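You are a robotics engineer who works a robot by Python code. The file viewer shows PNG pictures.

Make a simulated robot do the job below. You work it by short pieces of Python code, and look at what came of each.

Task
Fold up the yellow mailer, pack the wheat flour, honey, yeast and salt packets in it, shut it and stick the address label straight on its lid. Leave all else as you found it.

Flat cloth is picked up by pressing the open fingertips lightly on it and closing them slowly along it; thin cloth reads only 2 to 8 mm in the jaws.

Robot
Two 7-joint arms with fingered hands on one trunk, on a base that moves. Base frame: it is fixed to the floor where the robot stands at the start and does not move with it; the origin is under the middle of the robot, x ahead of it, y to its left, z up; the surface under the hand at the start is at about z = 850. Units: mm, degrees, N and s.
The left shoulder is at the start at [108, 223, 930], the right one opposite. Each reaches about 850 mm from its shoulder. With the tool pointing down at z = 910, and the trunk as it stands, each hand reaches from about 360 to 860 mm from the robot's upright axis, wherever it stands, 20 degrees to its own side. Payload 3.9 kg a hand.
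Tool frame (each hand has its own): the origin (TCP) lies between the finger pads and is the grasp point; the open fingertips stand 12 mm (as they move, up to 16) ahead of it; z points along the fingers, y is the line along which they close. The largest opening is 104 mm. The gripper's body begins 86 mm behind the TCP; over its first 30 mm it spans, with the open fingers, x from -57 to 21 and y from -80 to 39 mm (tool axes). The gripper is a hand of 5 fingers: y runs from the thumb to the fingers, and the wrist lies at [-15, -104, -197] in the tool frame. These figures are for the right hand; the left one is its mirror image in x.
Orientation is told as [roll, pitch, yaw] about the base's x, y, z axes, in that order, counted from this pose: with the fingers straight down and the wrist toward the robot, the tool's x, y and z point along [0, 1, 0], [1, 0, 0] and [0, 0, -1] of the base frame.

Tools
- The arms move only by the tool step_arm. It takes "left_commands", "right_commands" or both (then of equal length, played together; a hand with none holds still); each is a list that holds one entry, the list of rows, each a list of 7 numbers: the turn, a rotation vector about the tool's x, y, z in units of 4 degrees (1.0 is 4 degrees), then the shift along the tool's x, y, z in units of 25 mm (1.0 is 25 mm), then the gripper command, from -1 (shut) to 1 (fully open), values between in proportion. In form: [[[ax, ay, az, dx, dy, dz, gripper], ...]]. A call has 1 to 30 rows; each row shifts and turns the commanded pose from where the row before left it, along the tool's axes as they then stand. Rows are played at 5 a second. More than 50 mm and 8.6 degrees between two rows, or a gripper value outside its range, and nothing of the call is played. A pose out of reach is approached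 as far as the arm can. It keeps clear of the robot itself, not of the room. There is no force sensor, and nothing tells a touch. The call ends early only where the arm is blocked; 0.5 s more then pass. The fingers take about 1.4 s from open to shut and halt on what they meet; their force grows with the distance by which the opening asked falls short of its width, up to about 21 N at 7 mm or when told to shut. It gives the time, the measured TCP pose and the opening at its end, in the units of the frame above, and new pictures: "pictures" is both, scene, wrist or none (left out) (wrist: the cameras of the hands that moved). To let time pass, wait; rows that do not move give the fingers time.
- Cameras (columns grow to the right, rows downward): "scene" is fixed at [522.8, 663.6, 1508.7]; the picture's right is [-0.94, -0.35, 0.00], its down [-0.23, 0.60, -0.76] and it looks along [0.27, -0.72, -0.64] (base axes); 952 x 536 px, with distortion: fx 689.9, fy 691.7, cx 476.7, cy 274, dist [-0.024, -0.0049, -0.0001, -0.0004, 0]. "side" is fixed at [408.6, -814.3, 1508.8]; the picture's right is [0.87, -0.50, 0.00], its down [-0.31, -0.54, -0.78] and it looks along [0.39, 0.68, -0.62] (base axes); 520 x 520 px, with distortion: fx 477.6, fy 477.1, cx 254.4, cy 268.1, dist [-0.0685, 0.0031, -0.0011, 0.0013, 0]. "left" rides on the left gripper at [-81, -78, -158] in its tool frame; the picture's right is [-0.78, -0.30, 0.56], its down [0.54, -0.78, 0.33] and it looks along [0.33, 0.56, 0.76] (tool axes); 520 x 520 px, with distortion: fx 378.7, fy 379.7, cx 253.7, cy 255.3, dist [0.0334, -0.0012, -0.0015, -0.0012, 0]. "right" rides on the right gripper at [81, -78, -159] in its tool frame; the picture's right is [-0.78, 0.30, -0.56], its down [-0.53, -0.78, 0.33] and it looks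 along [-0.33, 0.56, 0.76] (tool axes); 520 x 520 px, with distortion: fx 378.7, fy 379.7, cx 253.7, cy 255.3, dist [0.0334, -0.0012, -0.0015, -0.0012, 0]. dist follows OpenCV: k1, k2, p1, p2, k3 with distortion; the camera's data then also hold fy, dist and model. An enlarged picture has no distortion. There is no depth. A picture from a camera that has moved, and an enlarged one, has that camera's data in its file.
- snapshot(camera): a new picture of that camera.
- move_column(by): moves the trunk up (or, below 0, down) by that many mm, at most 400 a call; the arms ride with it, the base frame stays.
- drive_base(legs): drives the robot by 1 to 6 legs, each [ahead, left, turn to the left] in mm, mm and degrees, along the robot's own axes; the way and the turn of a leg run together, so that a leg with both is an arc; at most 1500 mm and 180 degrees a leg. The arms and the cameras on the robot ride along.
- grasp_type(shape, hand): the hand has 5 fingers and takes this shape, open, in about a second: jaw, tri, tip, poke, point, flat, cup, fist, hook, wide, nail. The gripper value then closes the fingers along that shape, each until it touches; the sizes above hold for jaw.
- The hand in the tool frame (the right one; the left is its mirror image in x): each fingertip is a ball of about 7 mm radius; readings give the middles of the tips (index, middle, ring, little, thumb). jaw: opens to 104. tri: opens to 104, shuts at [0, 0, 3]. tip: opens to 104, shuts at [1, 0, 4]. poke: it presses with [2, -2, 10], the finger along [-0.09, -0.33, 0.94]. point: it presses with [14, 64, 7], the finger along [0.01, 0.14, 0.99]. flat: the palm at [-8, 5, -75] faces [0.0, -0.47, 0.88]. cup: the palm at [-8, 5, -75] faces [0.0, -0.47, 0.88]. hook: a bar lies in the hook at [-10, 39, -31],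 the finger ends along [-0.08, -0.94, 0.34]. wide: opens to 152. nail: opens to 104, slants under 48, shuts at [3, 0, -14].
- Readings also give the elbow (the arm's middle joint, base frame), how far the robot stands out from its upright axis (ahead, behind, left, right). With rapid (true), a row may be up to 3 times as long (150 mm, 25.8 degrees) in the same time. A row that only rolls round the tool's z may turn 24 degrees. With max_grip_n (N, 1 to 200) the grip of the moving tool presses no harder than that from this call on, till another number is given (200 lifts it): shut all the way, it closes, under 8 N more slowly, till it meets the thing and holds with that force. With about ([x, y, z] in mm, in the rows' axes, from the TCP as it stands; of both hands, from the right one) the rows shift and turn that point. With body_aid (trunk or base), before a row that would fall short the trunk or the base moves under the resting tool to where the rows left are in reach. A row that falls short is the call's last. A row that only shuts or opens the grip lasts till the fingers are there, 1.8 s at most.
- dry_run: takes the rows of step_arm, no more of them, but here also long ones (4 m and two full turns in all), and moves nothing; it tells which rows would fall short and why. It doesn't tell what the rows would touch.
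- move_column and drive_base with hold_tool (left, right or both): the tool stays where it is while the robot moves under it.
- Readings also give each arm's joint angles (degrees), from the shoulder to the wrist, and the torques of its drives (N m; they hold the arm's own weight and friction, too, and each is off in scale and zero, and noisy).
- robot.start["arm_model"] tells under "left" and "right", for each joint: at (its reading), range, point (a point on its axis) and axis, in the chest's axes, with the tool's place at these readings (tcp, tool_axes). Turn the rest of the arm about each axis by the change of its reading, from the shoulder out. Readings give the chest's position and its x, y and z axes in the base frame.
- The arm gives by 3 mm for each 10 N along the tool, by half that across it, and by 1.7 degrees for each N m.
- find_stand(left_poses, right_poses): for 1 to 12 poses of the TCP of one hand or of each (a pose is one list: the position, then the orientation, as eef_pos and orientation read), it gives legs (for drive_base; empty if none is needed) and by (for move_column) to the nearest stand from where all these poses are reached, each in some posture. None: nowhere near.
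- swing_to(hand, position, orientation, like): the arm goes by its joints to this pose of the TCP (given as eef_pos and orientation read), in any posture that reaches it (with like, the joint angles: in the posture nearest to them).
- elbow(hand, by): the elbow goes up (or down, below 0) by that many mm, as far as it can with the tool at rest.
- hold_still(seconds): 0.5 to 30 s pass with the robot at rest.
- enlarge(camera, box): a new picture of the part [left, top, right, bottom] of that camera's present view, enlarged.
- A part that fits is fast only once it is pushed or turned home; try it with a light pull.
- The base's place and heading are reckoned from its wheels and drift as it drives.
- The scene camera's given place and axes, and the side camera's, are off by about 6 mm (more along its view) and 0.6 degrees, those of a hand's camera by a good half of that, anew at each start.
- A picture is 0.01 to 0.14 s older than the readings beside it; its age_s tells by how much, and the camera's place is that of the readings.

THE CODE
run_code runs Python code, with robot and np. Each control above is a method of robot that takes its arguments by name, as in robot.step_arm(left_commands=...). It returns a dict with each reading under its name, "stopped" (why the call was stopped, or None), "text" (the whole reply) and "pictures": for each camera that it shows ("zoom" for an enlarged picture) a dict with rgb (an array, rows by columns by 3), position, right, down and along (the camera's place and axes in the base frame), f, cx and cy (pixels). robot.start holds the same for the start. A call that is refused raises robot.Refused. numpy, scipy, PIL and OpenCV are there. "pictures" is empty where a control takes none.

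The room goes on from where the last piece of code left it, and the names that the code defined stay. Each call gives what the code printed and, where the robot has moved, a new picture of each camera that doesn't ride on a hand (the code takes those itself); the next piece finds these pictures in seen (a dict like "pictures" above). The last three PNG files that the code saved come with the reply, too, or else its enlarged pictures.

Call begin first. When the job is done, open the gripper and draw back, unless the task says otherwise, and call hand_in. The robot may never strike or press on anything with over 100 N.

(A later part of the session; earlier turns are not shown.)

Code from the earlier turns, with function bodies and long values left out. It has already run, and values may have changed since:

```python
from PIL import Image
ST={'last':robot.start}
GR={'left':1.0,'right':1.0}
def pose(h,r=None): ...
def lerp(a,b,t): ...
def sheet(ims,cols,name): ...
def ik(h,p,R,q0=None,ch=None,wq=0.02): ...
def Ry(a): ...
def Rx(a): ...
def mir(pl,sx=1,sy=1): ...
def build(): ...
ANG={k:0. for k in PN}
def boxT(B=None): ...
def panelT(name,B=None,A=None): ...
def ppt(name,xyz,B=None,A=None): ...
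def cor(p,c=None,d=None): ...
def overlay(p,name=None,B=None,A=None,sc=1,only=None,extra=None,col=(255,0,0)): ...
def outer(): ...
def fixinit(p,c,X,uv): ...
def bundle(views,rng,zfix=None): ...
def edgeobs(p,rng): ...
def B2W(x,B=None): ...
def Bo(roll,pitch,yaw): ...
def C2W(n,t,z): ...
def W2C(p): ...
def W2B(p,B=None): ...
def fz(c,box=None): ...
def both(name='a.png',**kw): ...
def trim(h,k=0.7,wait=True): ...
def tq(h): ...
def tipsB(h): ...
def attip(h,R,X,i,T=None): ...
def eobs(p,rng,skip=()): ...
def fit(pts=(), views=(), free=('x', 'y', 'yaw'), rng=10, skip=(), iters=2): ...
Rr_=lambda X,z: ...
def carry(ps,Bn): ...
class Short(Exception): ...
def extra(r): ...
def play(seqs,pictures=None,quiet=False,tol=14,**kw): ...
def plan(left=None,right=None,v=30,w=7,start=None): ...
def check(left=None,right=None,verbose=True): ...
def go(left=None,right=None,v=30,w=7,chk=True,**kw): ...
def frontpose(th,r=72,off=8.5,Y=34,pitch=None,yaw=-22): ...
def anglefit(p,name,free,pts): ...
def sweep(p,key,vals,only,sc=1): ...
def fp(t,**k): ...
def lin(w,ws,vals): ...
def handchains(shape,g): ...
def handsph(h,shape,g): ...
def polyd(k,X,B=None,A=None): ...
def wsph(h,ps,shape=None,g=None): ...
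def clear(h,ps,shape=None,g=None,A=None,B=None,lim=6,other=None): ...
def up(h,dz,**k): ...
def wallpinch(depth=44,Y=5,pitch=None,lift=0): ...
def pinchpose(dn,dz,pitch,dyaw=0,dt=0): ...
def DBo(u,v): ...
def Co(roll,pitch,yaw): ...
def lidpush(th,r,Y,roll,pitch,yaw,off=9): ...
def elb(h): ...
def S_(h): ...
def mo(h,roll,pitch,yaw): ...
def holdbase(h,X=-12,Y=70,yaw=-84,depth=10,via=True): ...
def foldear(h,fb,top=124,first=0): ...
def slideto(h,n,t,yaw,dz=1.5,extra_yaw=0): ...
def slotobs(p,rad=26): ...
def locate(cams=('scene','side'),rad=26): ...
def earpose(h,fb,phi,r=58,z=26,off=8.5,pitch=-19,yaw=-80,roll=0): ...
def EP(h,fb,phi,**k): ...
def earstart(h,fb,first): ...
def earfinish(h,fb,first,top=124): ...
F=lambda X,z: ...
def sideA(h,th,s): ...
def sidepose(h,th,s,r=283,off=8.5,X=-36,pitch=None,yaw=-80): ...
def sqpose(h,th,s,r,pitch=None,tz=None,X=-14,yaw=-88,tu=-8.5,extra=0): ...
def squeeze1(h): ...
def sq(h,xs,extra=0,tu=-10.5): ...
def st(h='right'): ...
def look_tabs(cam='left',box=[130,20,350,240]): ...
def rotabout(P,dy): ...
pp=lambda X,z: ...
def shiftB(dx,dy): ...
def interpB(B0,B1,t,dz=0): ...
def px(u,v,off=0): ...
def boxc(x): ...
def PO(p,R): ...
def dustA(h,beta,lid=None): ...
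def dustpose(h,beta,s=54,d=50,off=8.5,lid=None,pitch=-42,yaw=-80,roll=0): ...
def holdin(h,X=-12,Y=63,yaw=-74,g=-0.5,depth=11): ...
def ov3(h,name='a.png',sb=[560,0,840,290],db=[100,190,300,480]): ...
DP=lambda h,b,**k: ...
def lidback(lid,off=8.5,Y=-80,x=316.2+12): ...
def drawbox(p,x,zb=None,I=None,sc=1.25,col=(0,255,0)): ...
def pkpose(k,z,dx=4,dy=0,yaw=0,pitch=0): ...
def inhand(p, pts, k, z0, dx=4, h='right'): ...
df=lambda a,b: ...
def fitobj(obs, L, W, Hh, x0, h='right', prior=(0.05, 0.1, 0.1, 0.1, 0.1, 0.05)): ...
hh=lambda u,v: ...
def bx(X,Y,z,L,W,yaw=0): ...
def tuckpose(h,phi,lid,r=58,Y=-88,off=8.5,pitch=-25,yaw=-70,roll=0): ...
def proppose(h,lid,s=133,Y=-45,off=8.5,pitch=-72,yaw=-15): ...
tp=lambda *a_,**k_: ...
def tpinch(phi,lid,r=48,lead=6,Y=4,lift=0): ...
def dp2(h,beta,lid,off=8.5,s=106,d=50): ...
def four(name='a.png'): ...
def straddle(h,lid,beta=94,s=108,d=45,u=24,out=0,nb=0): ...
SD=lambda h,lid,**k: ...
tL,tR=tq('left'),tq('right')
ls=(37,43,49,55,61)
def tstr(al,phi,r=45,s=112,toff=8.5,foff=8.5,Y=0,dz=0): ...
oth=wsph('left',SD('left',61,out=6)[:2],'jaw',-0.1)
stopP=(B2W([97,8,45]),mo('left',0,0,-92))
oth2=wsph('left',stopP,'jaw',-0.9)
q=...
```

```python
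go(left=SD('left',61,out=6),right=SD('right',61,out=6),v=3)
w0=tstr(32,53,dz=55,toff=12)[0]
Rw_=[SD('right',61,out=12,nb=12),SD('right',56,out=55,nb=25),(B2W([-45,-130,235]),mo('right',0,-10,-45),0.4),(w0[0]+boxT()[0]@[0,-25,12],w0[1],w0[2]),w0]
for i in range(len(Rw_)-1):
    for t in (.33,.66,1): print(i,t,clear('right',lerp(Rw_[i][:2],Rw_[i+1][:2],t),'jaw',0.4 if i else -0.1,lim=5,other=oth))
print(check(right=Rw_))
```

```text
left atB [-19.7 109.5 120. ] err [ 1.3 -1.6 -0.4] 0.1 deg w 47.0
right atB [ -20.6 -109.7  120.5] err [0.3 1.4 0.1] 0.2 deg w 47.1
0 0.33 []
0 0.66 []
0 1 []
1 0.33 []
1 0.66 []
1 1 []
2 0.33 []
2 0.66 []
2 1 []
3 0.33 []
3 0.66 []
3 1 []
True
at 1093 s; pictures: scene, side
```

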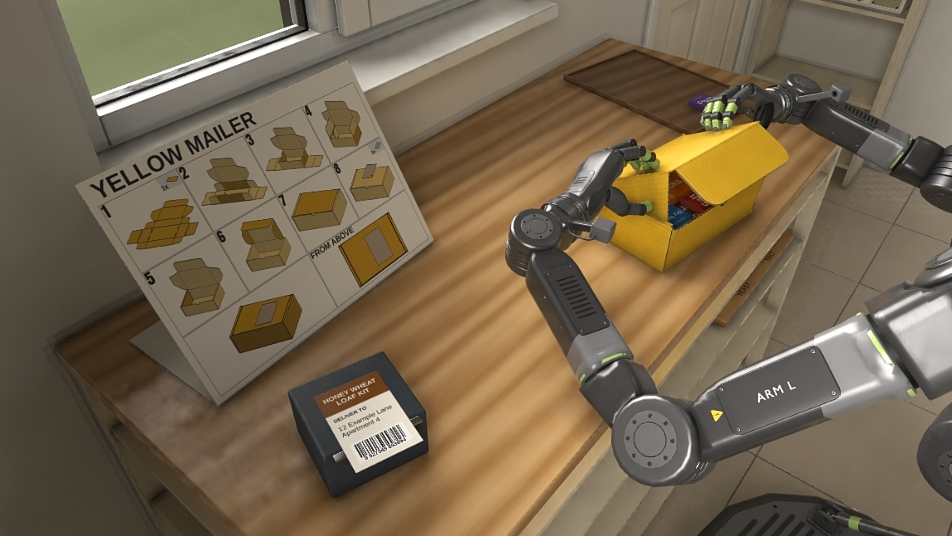

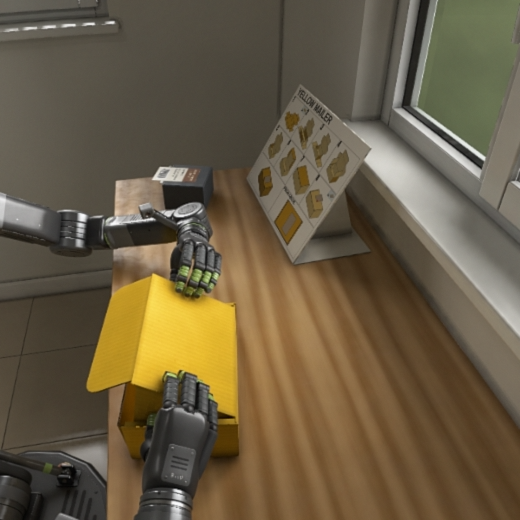

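```python
go(right=Rw_[0],v=5); go(right=Rw_[1:],v=22,w=6); trim('right'); print(tipsB('right')); _=four()
```

```text
right atB [ -15.9 -117.   130.5] err [-1.   0.1 -0.3] 0.2 deg w 47.4
right atB [-52.7  -0.  211.2] err [-0.3 -0.   0.1] 0.2 deg w 71.3
[[ -9.8   6.  202.3]
 [-11.  -11.6 203. ]
 [-10.1 -28.1 206.3]
 [ -9.3 -42.  218.2]
 [-96.9  -0.8 213.1]]
at 1100 s; pictures: scene, side, a.png
```

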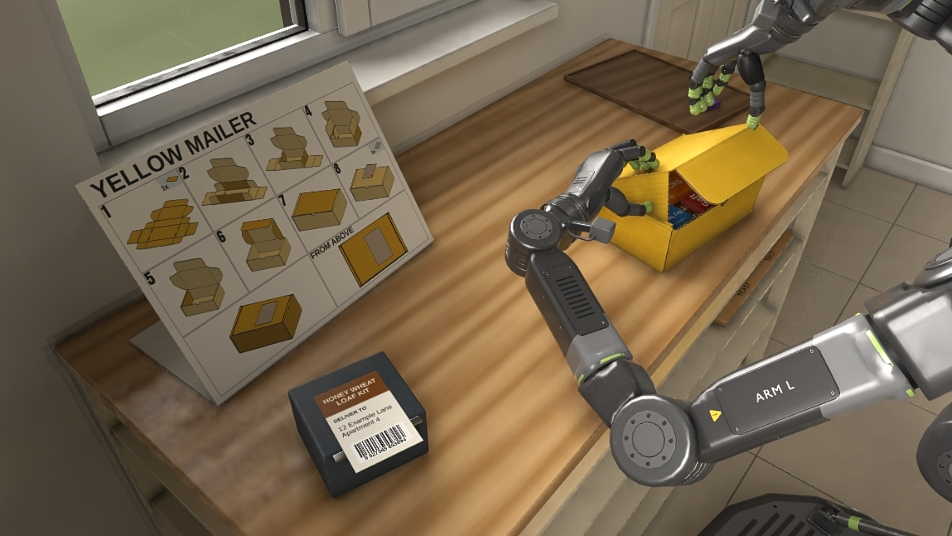

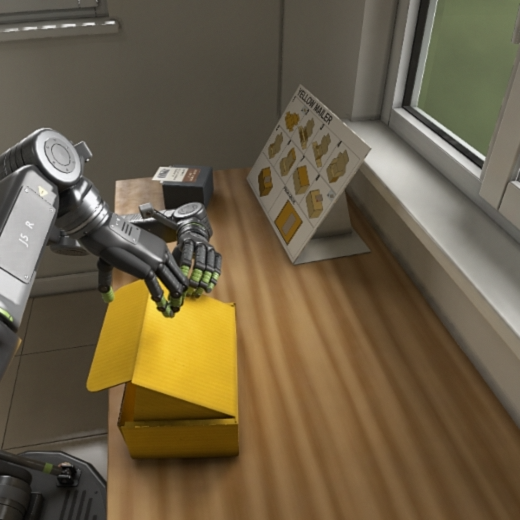

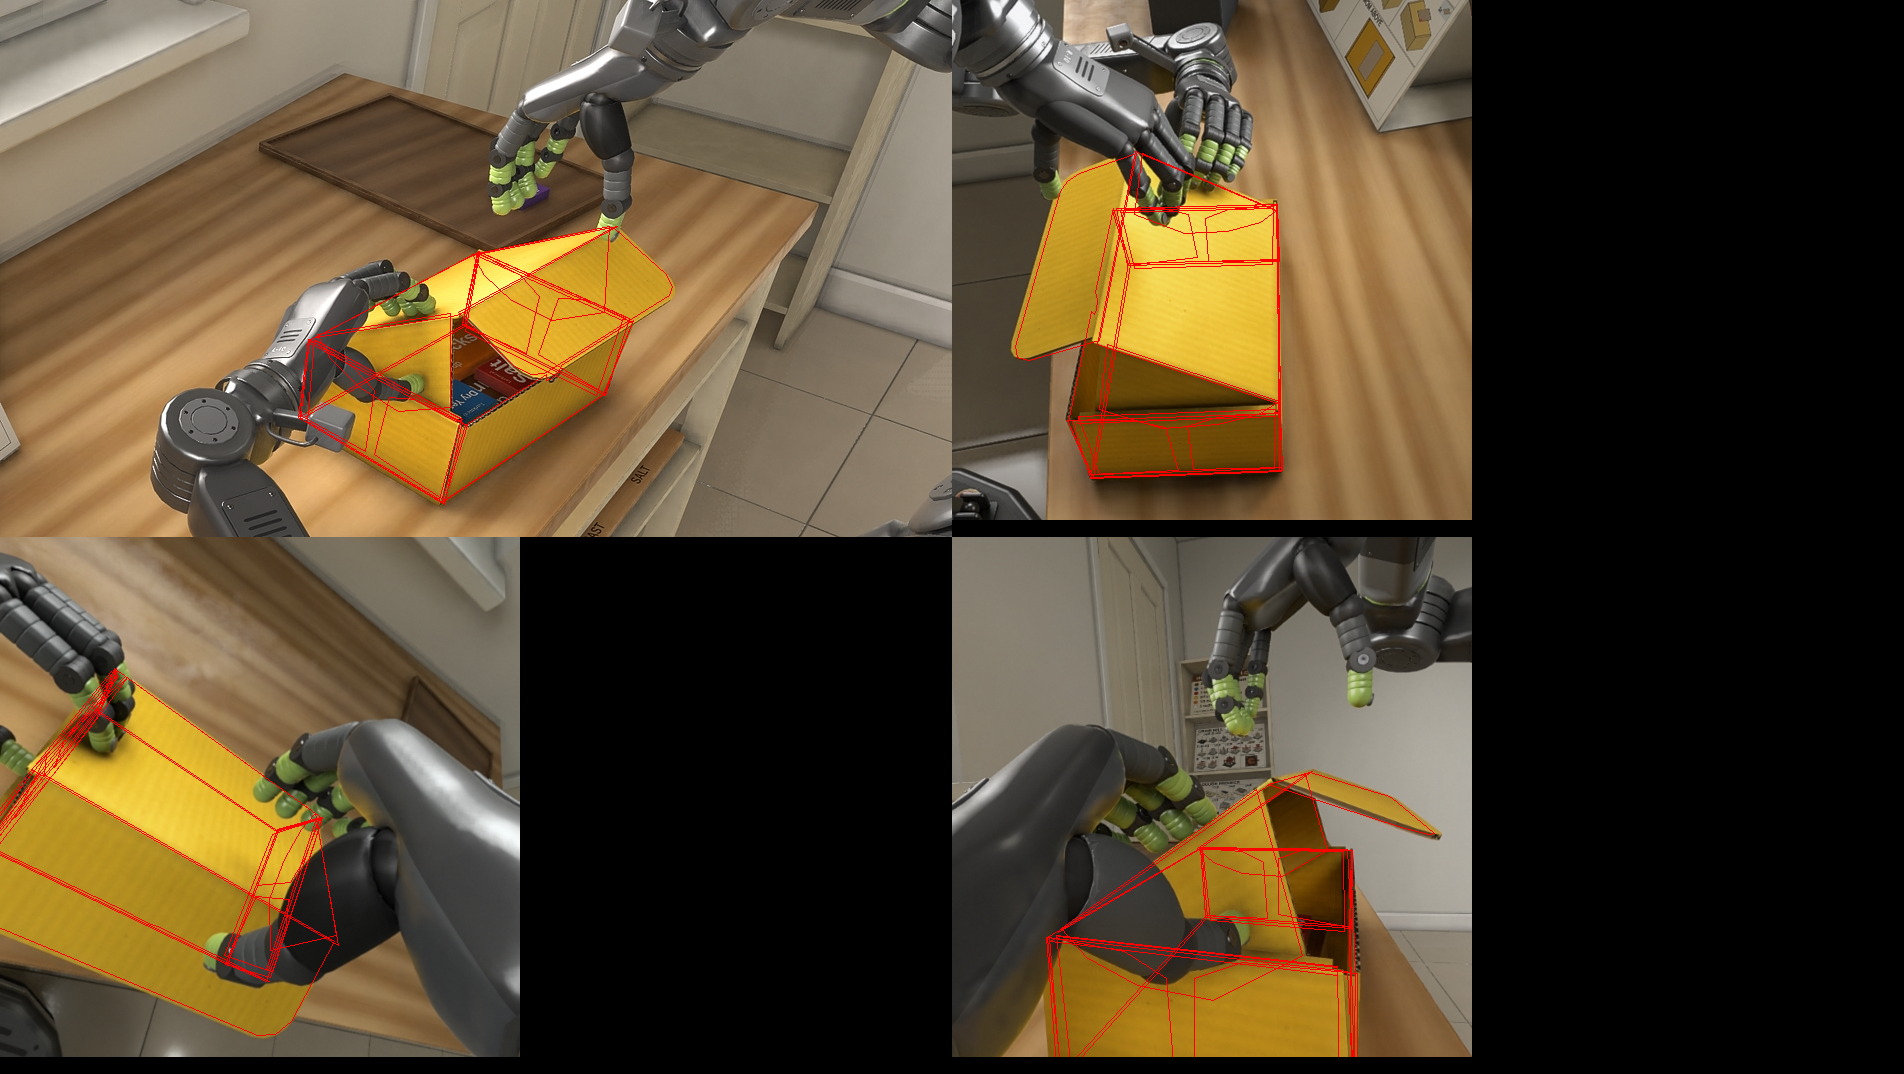

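```python
t0=tq('right'); go(right=tstr(32.5,53,toff=13)[0],v=8); print(tq('right')-t0,tipsB('right')[[0,1,2,4]])
othR=wsph('right',pose('right'))
stopP=(B2W([99.5,12,45]),mo('left',0,0,-92))
Lw=[SD('left',61,out=12,nb=12),SD('left',56,out=55,nb=25),(B2W([60,170,170]),mo('left',0,-25,-92),-0.9),(B2W([118,60,135]),mo('left',0,-3,-92)),(B2W([114,12,110]),stopP[1]),(B2W([110,12,45]),stopP[1]),stopP]
for i in range(len(Lw)-1):
    for t in (.33,.66,1):
        ps=lerp(Lw[i][:2],Lw[i+1][:2],t); print(i,t,clear('left',ps,'jaw',-0.1 if i<2 else -0.9,lim=5,other=othR))
print(check(left=Lw))
```

```text
right atB [-51.4   0.6 155.6] err [ 0.4  0.6 -2.2] 0.1 deg w 71.3
[ 0.8 -0.5  0.2  0.3  0.  -0.1 -0.1] [[ -8.6   7.2 145.8]
 [ -9.8 -10.4 146.5]
 [ -8.8 -26.9 149.8]
 [-95.4   0.3 158.6]]
0 0.33 []
0 0.66 []
0 1 []
1 0.33 []
1 0.66 []
1 1 []
2 0.33 []
2 0.66 []
2 1 []
3 0.33 []
3 0.66 []
3 1 []
4 0.33 []
4 0.66 []
4 1 []
5 0.33 []
5 0.66 []
5 1 ['index1-back(out) 3', 'index2-back(out) 3', 'index3-back(out) 4', 'index1-lid(out) 3', 'index2-lid(out) 4']
True
at 1102 s; pictures: scene, side
```

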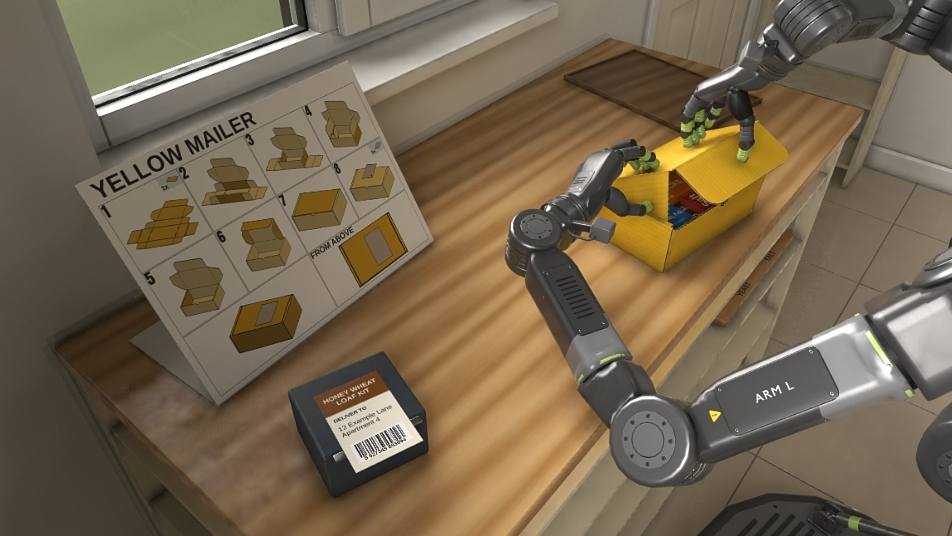

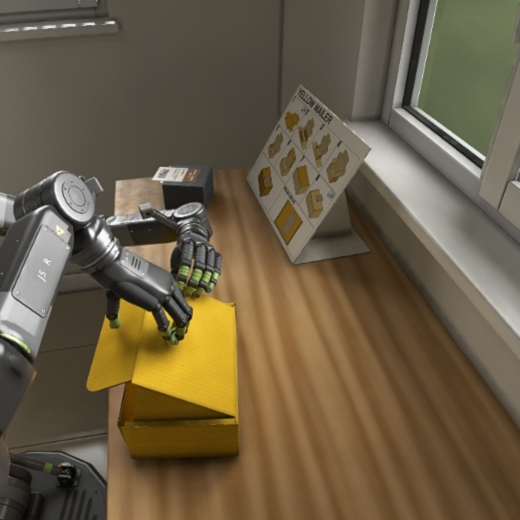

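```python
go(left=Lw[0],v=5); go(left=Lw[1:5],v=22,w=6); trim('left'); go(left=Lw[5],v=12); trim('left'); go(left=(B2W([98,12,45]),stopP[1]),v=3); print(tipsB('left')); _=four()
```

```text
left atB [-14.  117.5 130.4] err [ 0.9  0.4 -0.4] 0.2 deg w 47.1
left atB [114.8  11.7 110.2] err [ 0.8 -0.3  0.2] 0.1 deg w 5.9
left atB [110.6  12.1  43.8] err [ 0.6  0.1 -1.2] 0.1 deg w 5.9
left atB [97.5 11.4 43.8] err [-0.5 -0.6 -1.2] 0.2 deg w 5.9
[[ 91.5   1.9  39.6]
 [107.8   0.7  40.3]
 [124.8   0.4  43.3]
 [140.3  -3.1  56.2]
 [ 98.2  22.2  41.1]]
at 1114 s; pictures: scene, side, a.png
```

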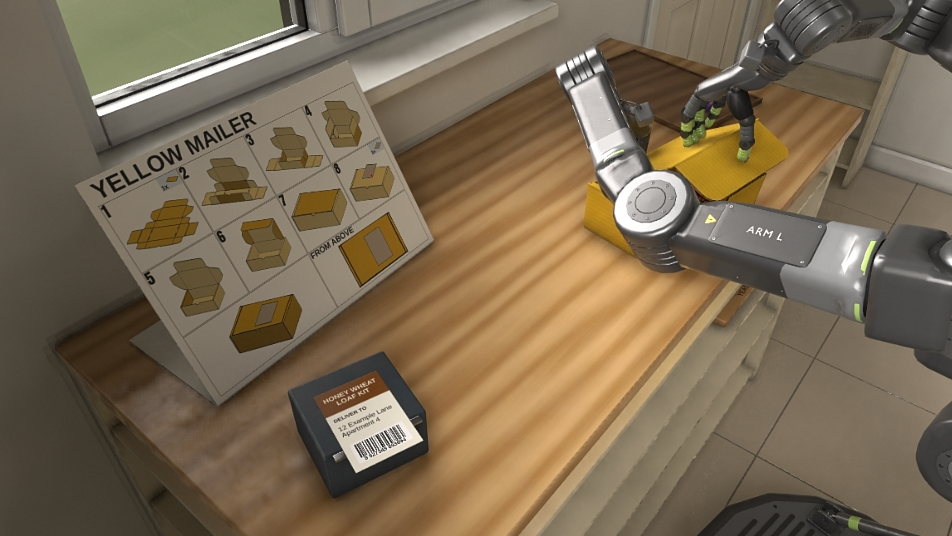

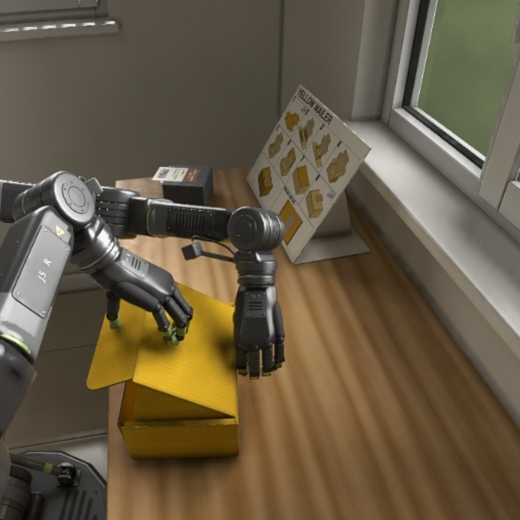

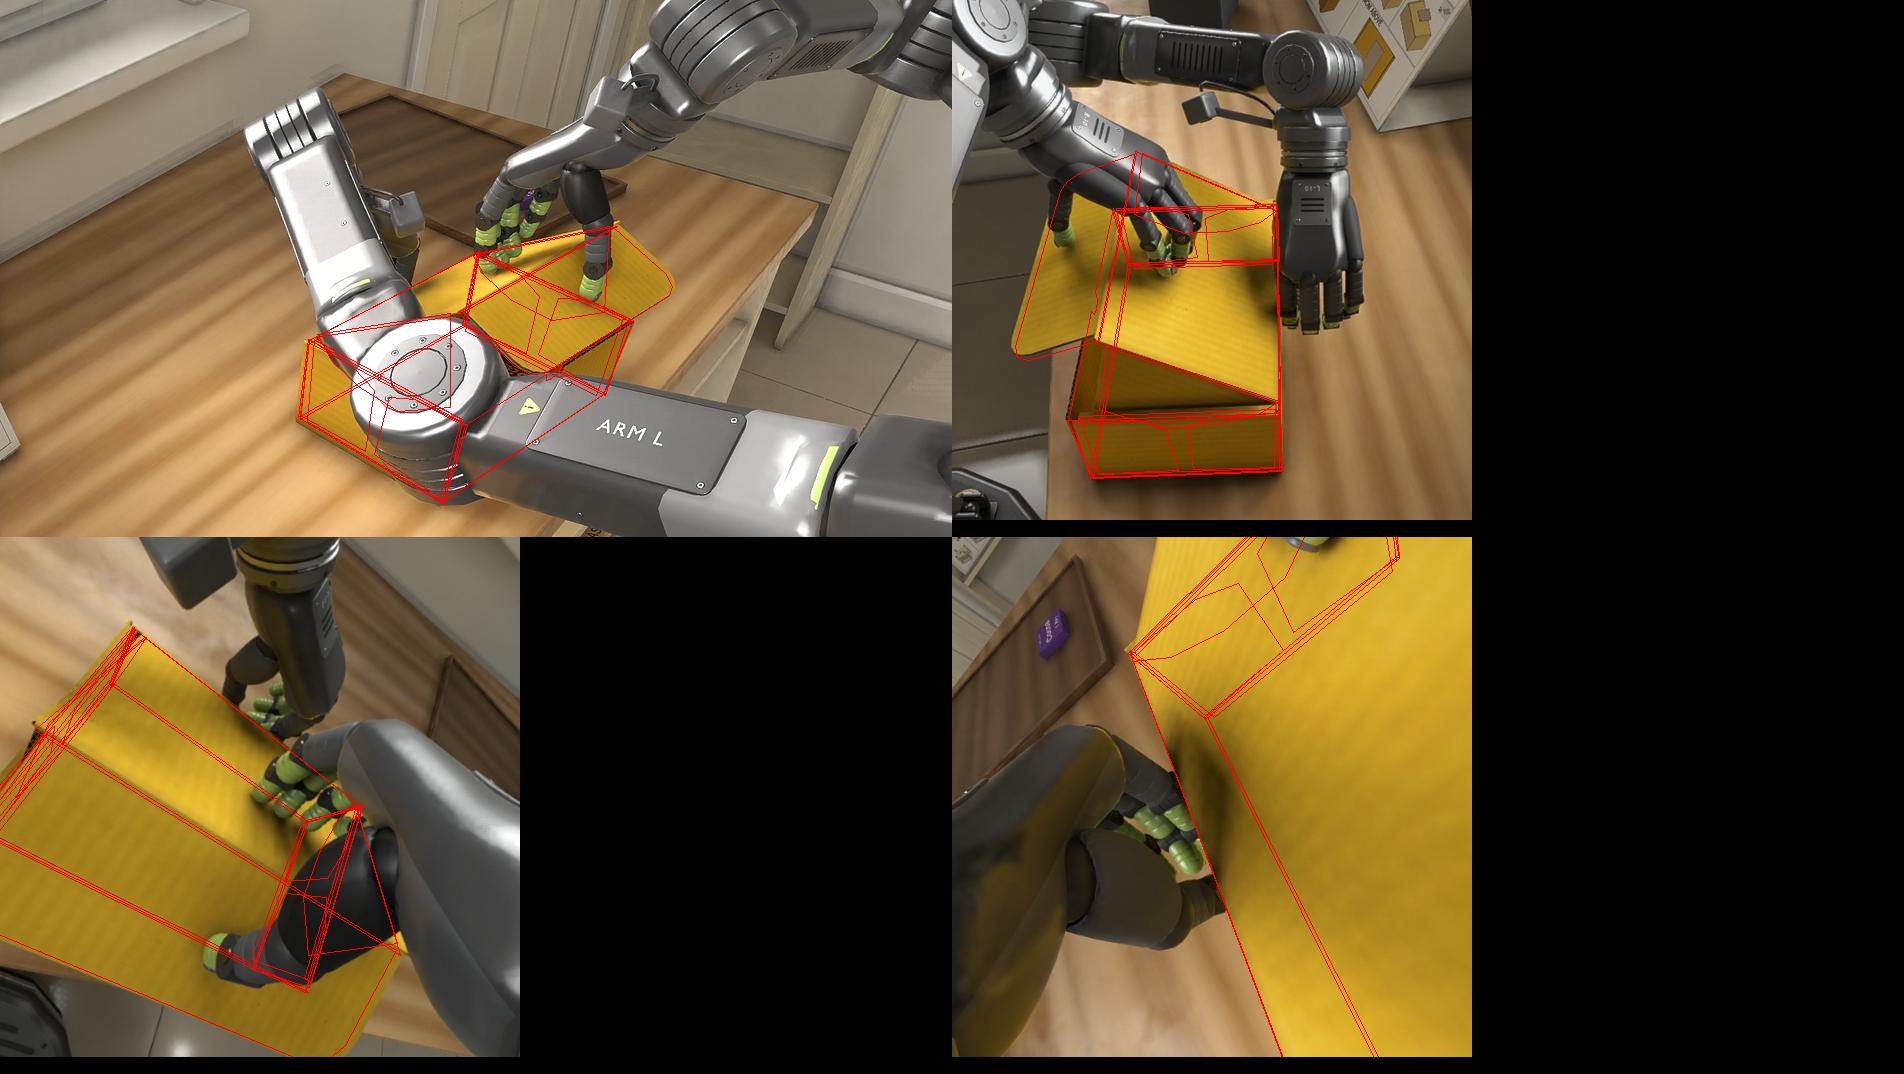

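```python
from scipy.optimize import brentq
G0=GR['right']; print(G0)
def tfix(al,phi,r=45,toff=8.5,foff=8.5,dist=87.0):
    A={**ANG,'lid':180-al-ANG['back'],'tuck':phi}; T=ppt('tuck',(316.19+r,0,-1.5-toff),None,A)
    s=brentq(lambda s: np.linalg.norm(ppt('lid',(162.07+s,0,-1.5-foff),None,A)-T)-dist,40,150)
    ps,A=tstr(al,phi,r=r,s=s,toff=toff,foff=foff); return (ps[0],ps[1],G0),A,s
for al,phi in ((32.5,55),(32.5,70),(32.5,85),(32,101),(26,101),(20,101)):
    ps,A,s=tfix(al,phi); print(al,phi,round(s),clear('right',ps[:2],'jaw',G0,A=A,lim=4,other=wsph('left',pose('left'))))
ZB=[85,350,165,450]
def zs(): return overlay(fz('side',ZB),only=('tuck','front','lid'))
t0=tq('right'); tL=tq('left'); ims=[]
for seg in ([(32.5,55),(32.5,63),(32.5,72)],[(32.5,80),(32.5,88)],[(32,95),(32,101)]):
    go(right=[tfix(*x)[0] for x in seg],v=4,w=3); ANG.update(tfix(*seg[-1])[1]); print(tq('right')-t0,tq('left')-tL,tipsB('right')[[0,4]].ravel()); ims.append(zs())
sheet(ims,3,'b.png'); _=four()
```

```text
0.40582288673860223
32.5 55 110 ['index3-lid(out) -0', 'middle3-lid(out) -0', 'ring3-lid(out) 3', 'thumb3-tuck(out) 1']
32.5 70 105 ['index3-lid(out) -0', 'middle3-lid(out) -0', 'ring3-lid(out) 3', 'thumb3-tuck(out) 1']
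32.5 85 97 ['index3-lid(out) -0', 'middle3-lid(out) -0', 'ring3-lid(out) 3', 'thumb3-tuck(out) 1']
32 101 86 ['index3-lid(out) -0', 'middle3-lid(out) -0', 'ring3-lid(out) 3', 'thumb3-tuck(out) 1']
26 101 86 ['index3-lid(out) -0', 'middle3-lid(out) -0', 'ring3-lid(out) 3', 'thumb3-tuck(out) 1']
20 101 86 ['index3-lid(out) -0', 'middle3-lid(out) -0', 'ring3-lid(out) 3', 'thumb3-tuck(out) 1']
right atB [-45.9  -1.1 147.2] err [-0.2 -1.1  0.8] 0.4 deg w 74.7
[-0.9  0.4 -0.1 -0.9 -0.6 -0.1 -0. ] [ 0.5 -0.2 -0.3 -0.  -0.   0.   0. ] [ -2.1   5.7 144.4 -91.   -1.3 143.4]
right atB [-40.3   0.6 139. ] err [-1.8  0.6  0. ] 0.3 deg w 72.8
[-0.9  0.8 -0.2 -1.4 -1.  -0.1 -0. ] [ 0.4 -0.4 -0.4  0.1  0.2 -0.3 -0. ] [  3.7   7.2 139.  -84.6   0.4 132.1]
right atB [-33.2   0.1 132.1] err [-2.2  0.1 -0.1] 0.6 deg w 72.1
[-0.5  1.8 -0.5 -1.2 -1.3 -0.3  0.1] [ 0.3 -0.3 -0.5  0.3  0.2 -0.7  0. ] [ 10.7   6.8 133.  -77.4  -0.3 124.3]
at 1118 s; pictures: scene, side, b.png, a.png
```

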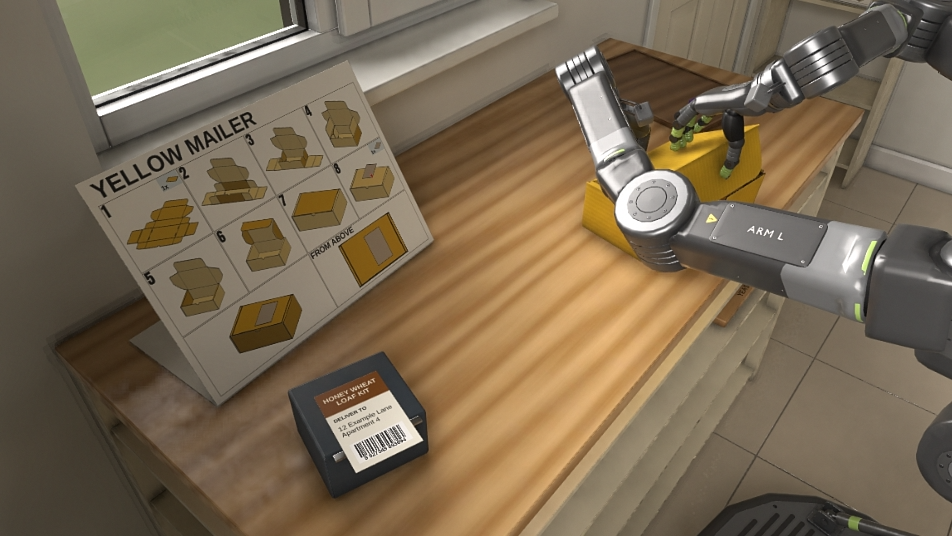

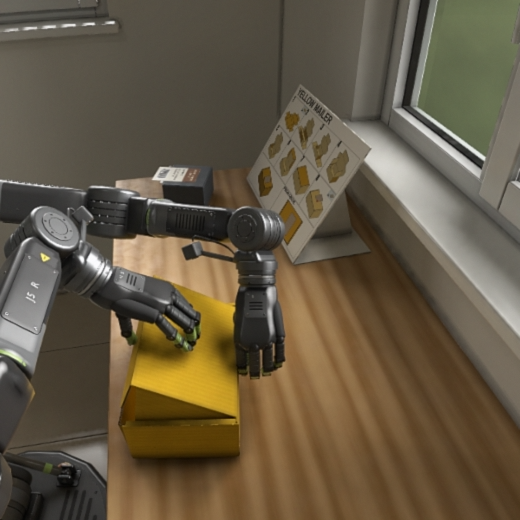

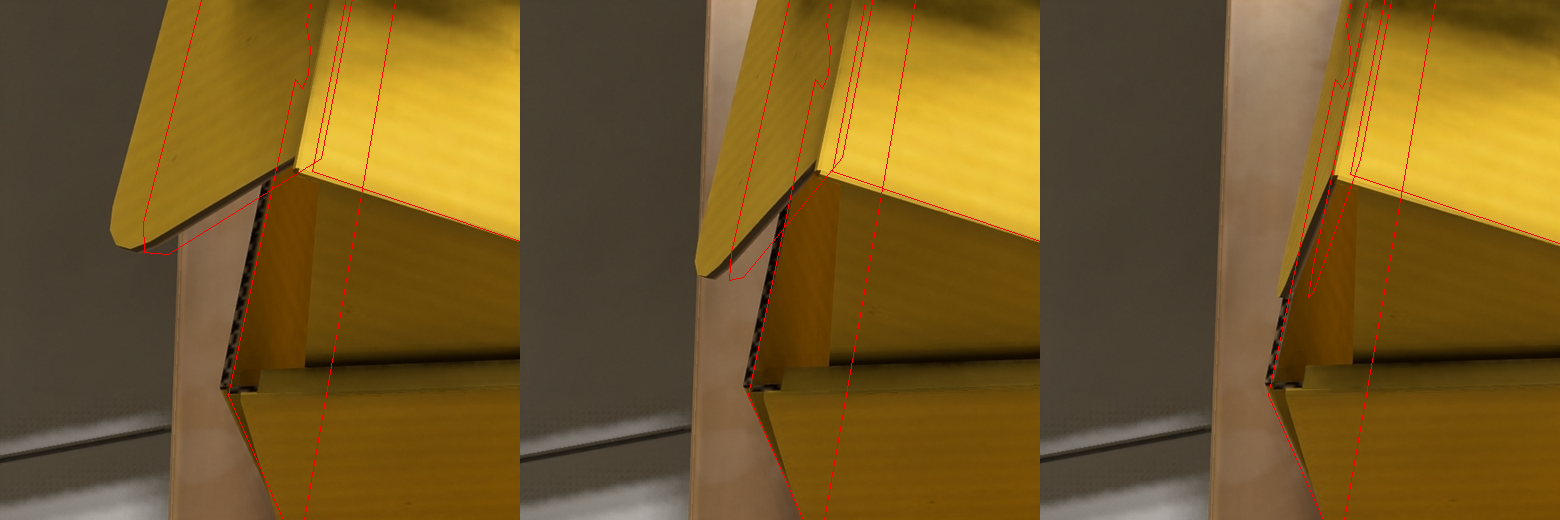

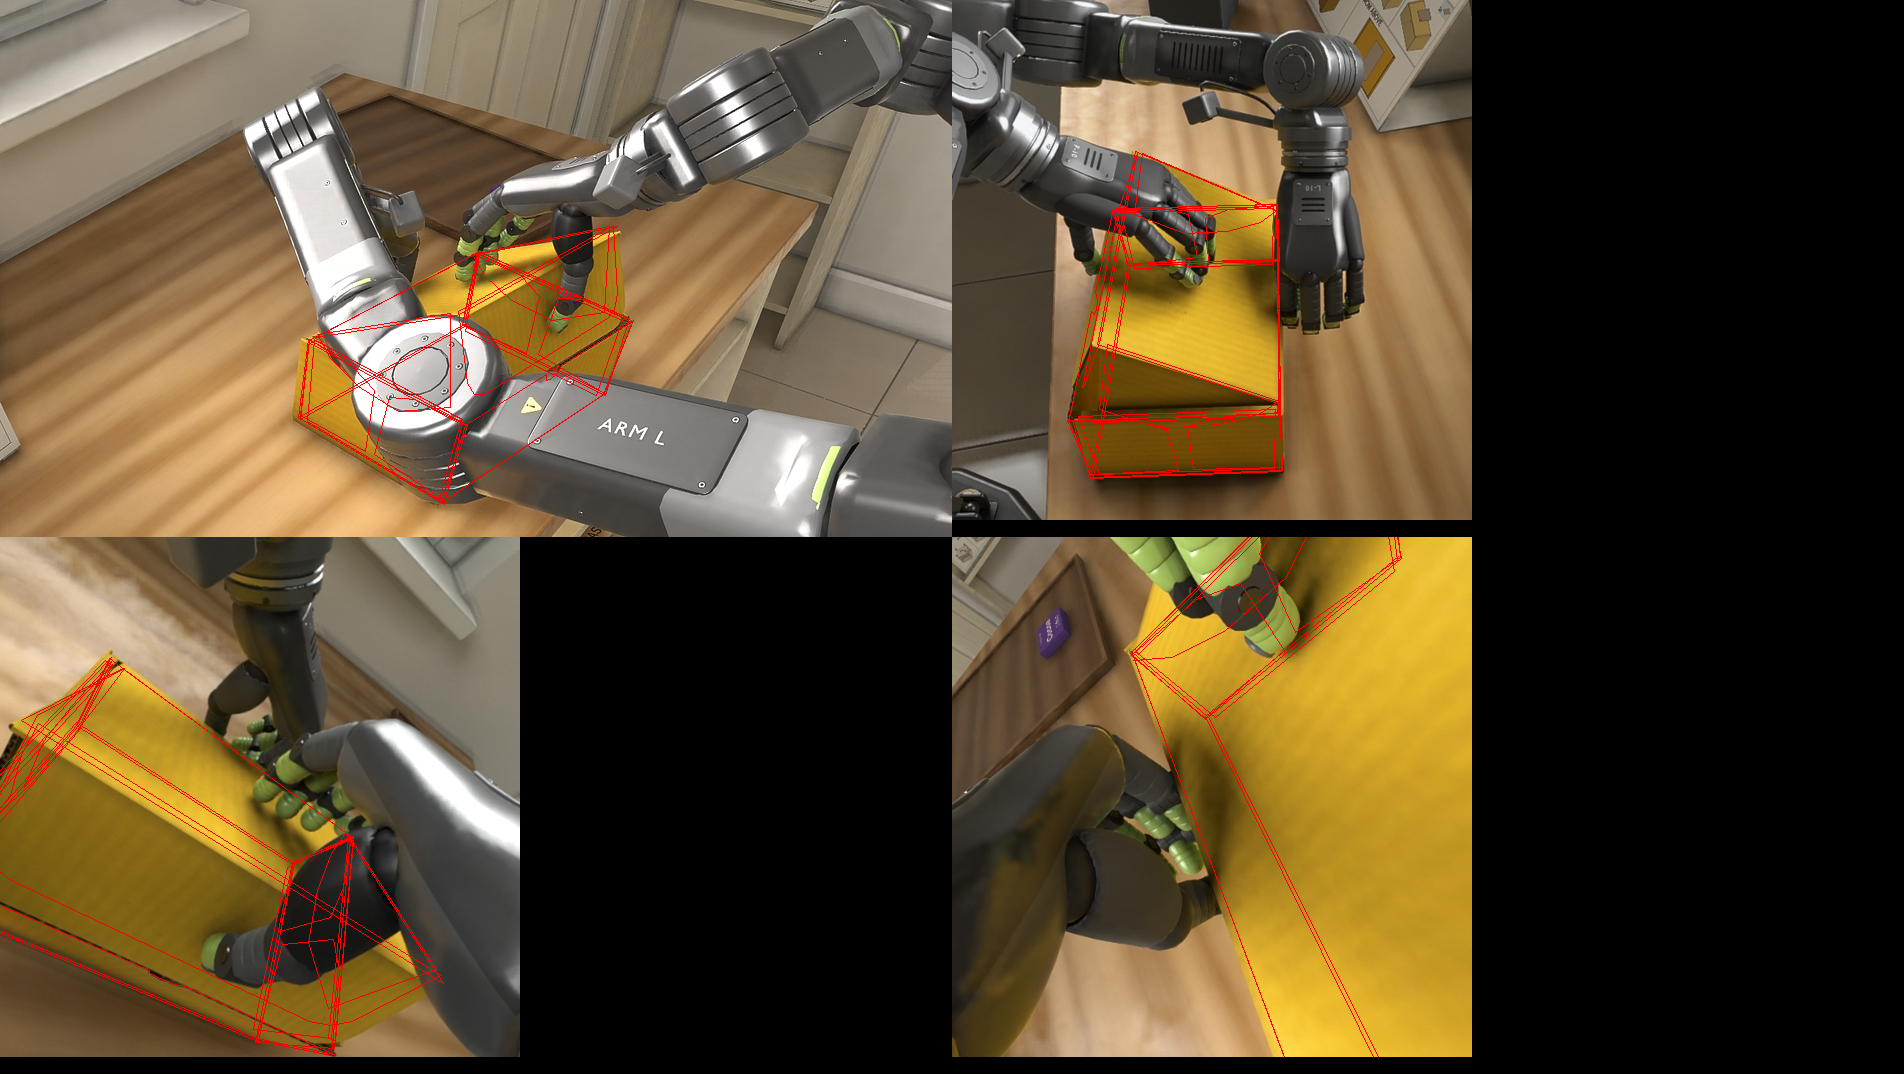

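```python
go(right=[tfix(31.5,106)[0]],v=2,w=2); ANG.update(tfix(30.5,102)[1]); print(tipsB('right')[[0,4]].ravel())
def look3():
    return [Image.fromarray(fz('side',[100,370,150,435])['rgb']),Image.fromarray(fz('right',[0,300,220,520])['rgb']),Image.fromarray(fz('scene',[715,150,775,210])['rgb']).crop((216,0,736,520))]
sheet(look3()+[zs()],2,'a.png')
```

```text
right atB [-30.    0.6 130.1] err [-2.1  0.6  0.9] 0.6 deg w 73.6
[ 13.9   7.4 131.3 -73.2   0.  122.6]
at 1119 s; pictures: scene, side, a.png
```

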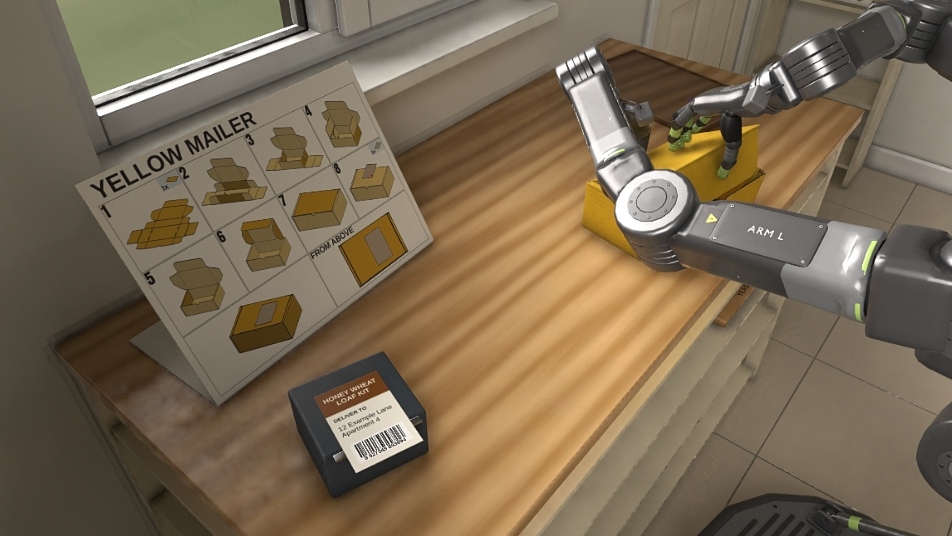

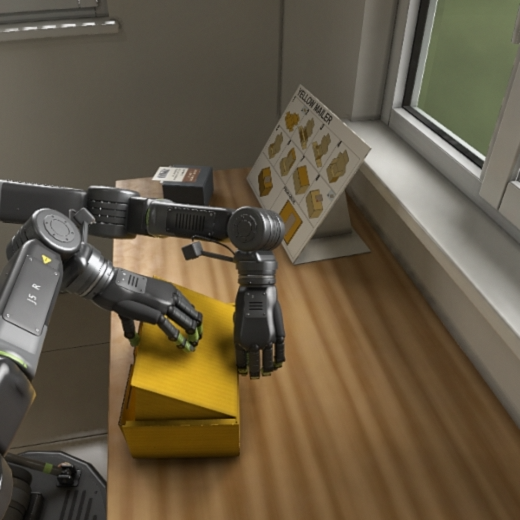

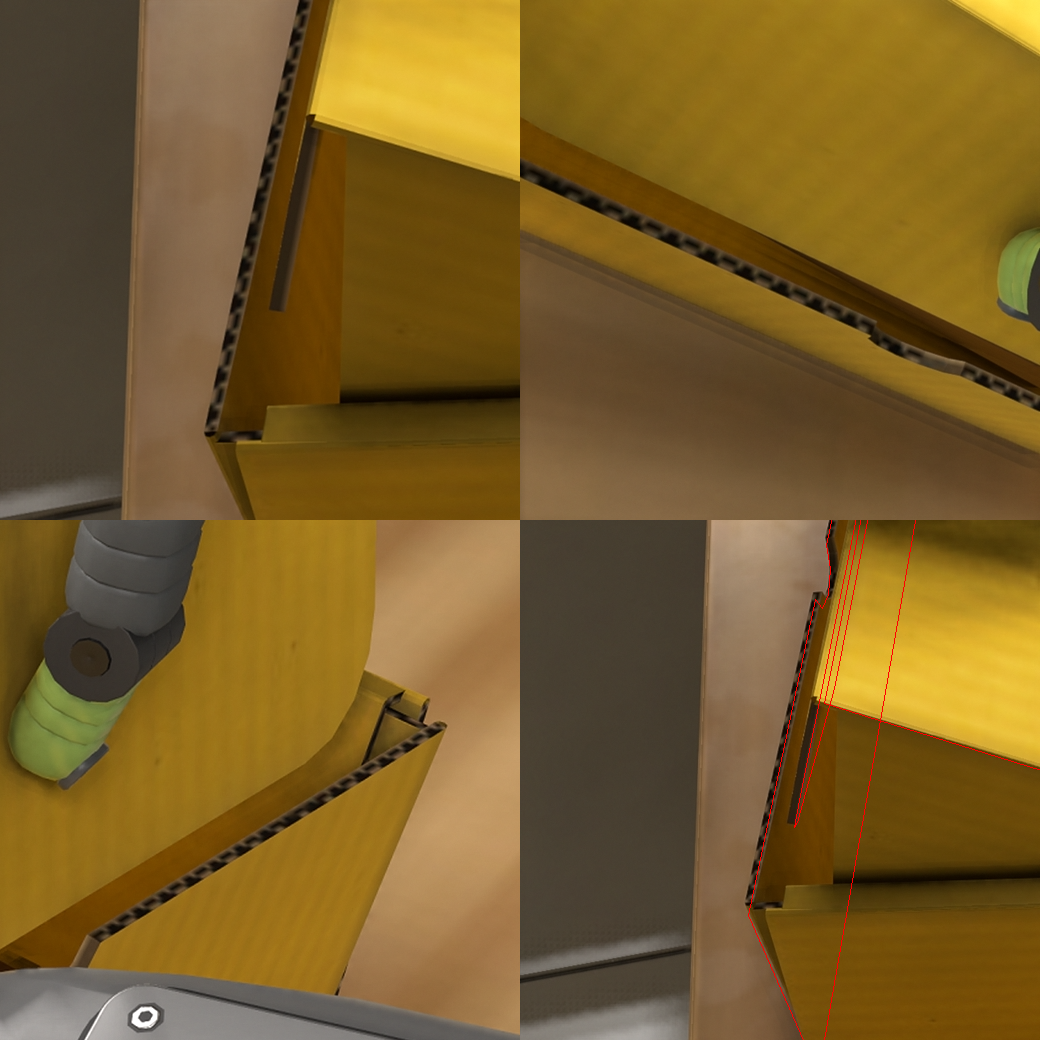

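```python
go(right=[tfix(29,106)[0],tfix(26.5,106)[0]],v=3,w=2); ANG.update(tfix(25.5,102)[1]); print(tq('right')-t0); i1=look3()
sheet(i1+[zs()],2,'a.png')
```

```text
right atB [-33.4   1.2 119.6] err [-1.8  1.2  0.1] 0.5 deg w 69.5
[-0.9  0.9 -0.5 -0.7 -0.9 -0.3 -0. ]
at 1120 s; pictures: scene, side, a.png
```

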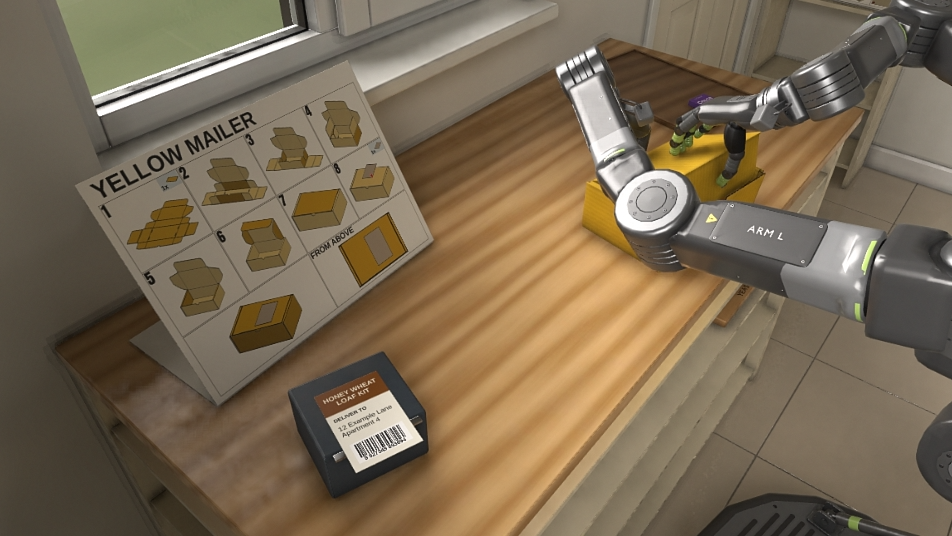

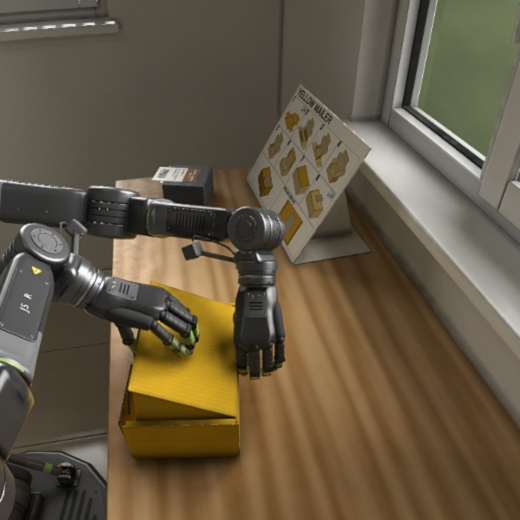

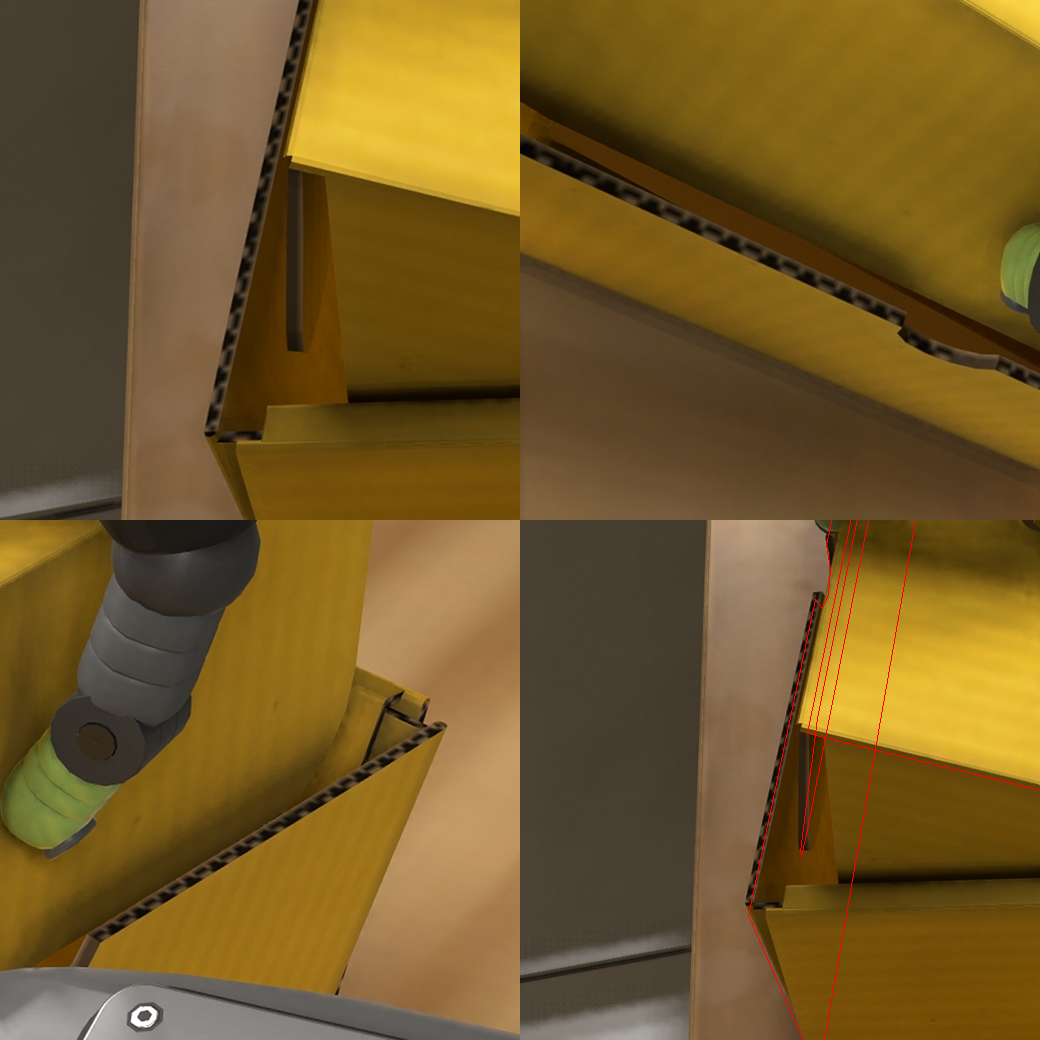

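```python
go(right=[tfix(23,104)[0],tfix(20,102)[0]],v=3,w=2); ANG.update(tfix(19.5,100)[1]); print(tq('right')-t0,tipsB('right')[[0,4]].ravel()); i1=look3()
# thumb off and up; fingers slide toward the crease
def fpress(al,s,pitch,Y=8,off=8.5):
    A={**ANG,'lid':180-al-ANG['back']}; F=ppt('lid',(162.07+s,Y,-1.5-off),None,A); return attip('right',Bo(0,pitch,0),F,0,(6,43,4)),A
print(ST['last']['right_fingertips'])
for al,s,pi in ((20,92,-12),(19,100,0),(12,112,8),(5,122,10),(0,128,12),(-1.5,128,12)):
    ps,A=fpress(al,s,pi); A['tuck']=min(99,90+al*.7); q,e,er=ik('right',*ps); print(al,q.round(0),round(e,1),clear('right',ps,'jaw',G0,A=A,lim=5,other=wsph('left',pose('left'))))
sheet(i1+[zs()],2,'a.png')
```

```text
right atB [-38.3   0.2 106.1] err [ 0.1  0.2 -1.4] 0.3 deg w 73.4
[-1.3  1.  -0.7 -0.4 -0.8 -0.6 -0.1] [  4.4   6.8 116.4 -79.2   1.6  90. ]
[[6.5, 43.8, 3.8], [-10.9, 44.3, 4.2], [-27.6, 43.0, -0.1], [-42.2, 42.1, -12.4], [1.6, -43.9, 2.3]]
20 [106.  20. -96. 120.  50. -91. 101.] 0.0 ['index3-lid(out) 1', 'middle3-lid(out) 0', 'ring3-lid(out) 4']
19 [107.  20. -91. 113.  65. -90.  93.] 0.0 ['index3-lid(out) 1', 'middle3-lid(out) 0', 'ring3-lid(out) 4']
12 [106.  20. -89. 110.  73. -91.  89.] 0.0 ['index3-lid(out) 0', 'middle3-lid(out) 0', 'ring3-lid(out) 4']
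5 [105.  20. -89. 112.  74. -91.  91.] 0.0 ['index3-lid(out) 0', 'middle3-lid(out) -0', 'ring3-lid(out) 4']
0 [104.  20. -90. 112.  74. -90.  91.] 0.0 ['index3-lid(out) 0', 'middle3-lid(out) -0', 'ring3-lid(out) 4']
-1.5 [104.  20. -90. 112.  74. -90.  91.] 0.0 ['index3-lid(out) 0', 'middle3-lid(out) -0', 'ring3-lid(out) 4']
at 1122 s; pictures: scene, side, a.png
```

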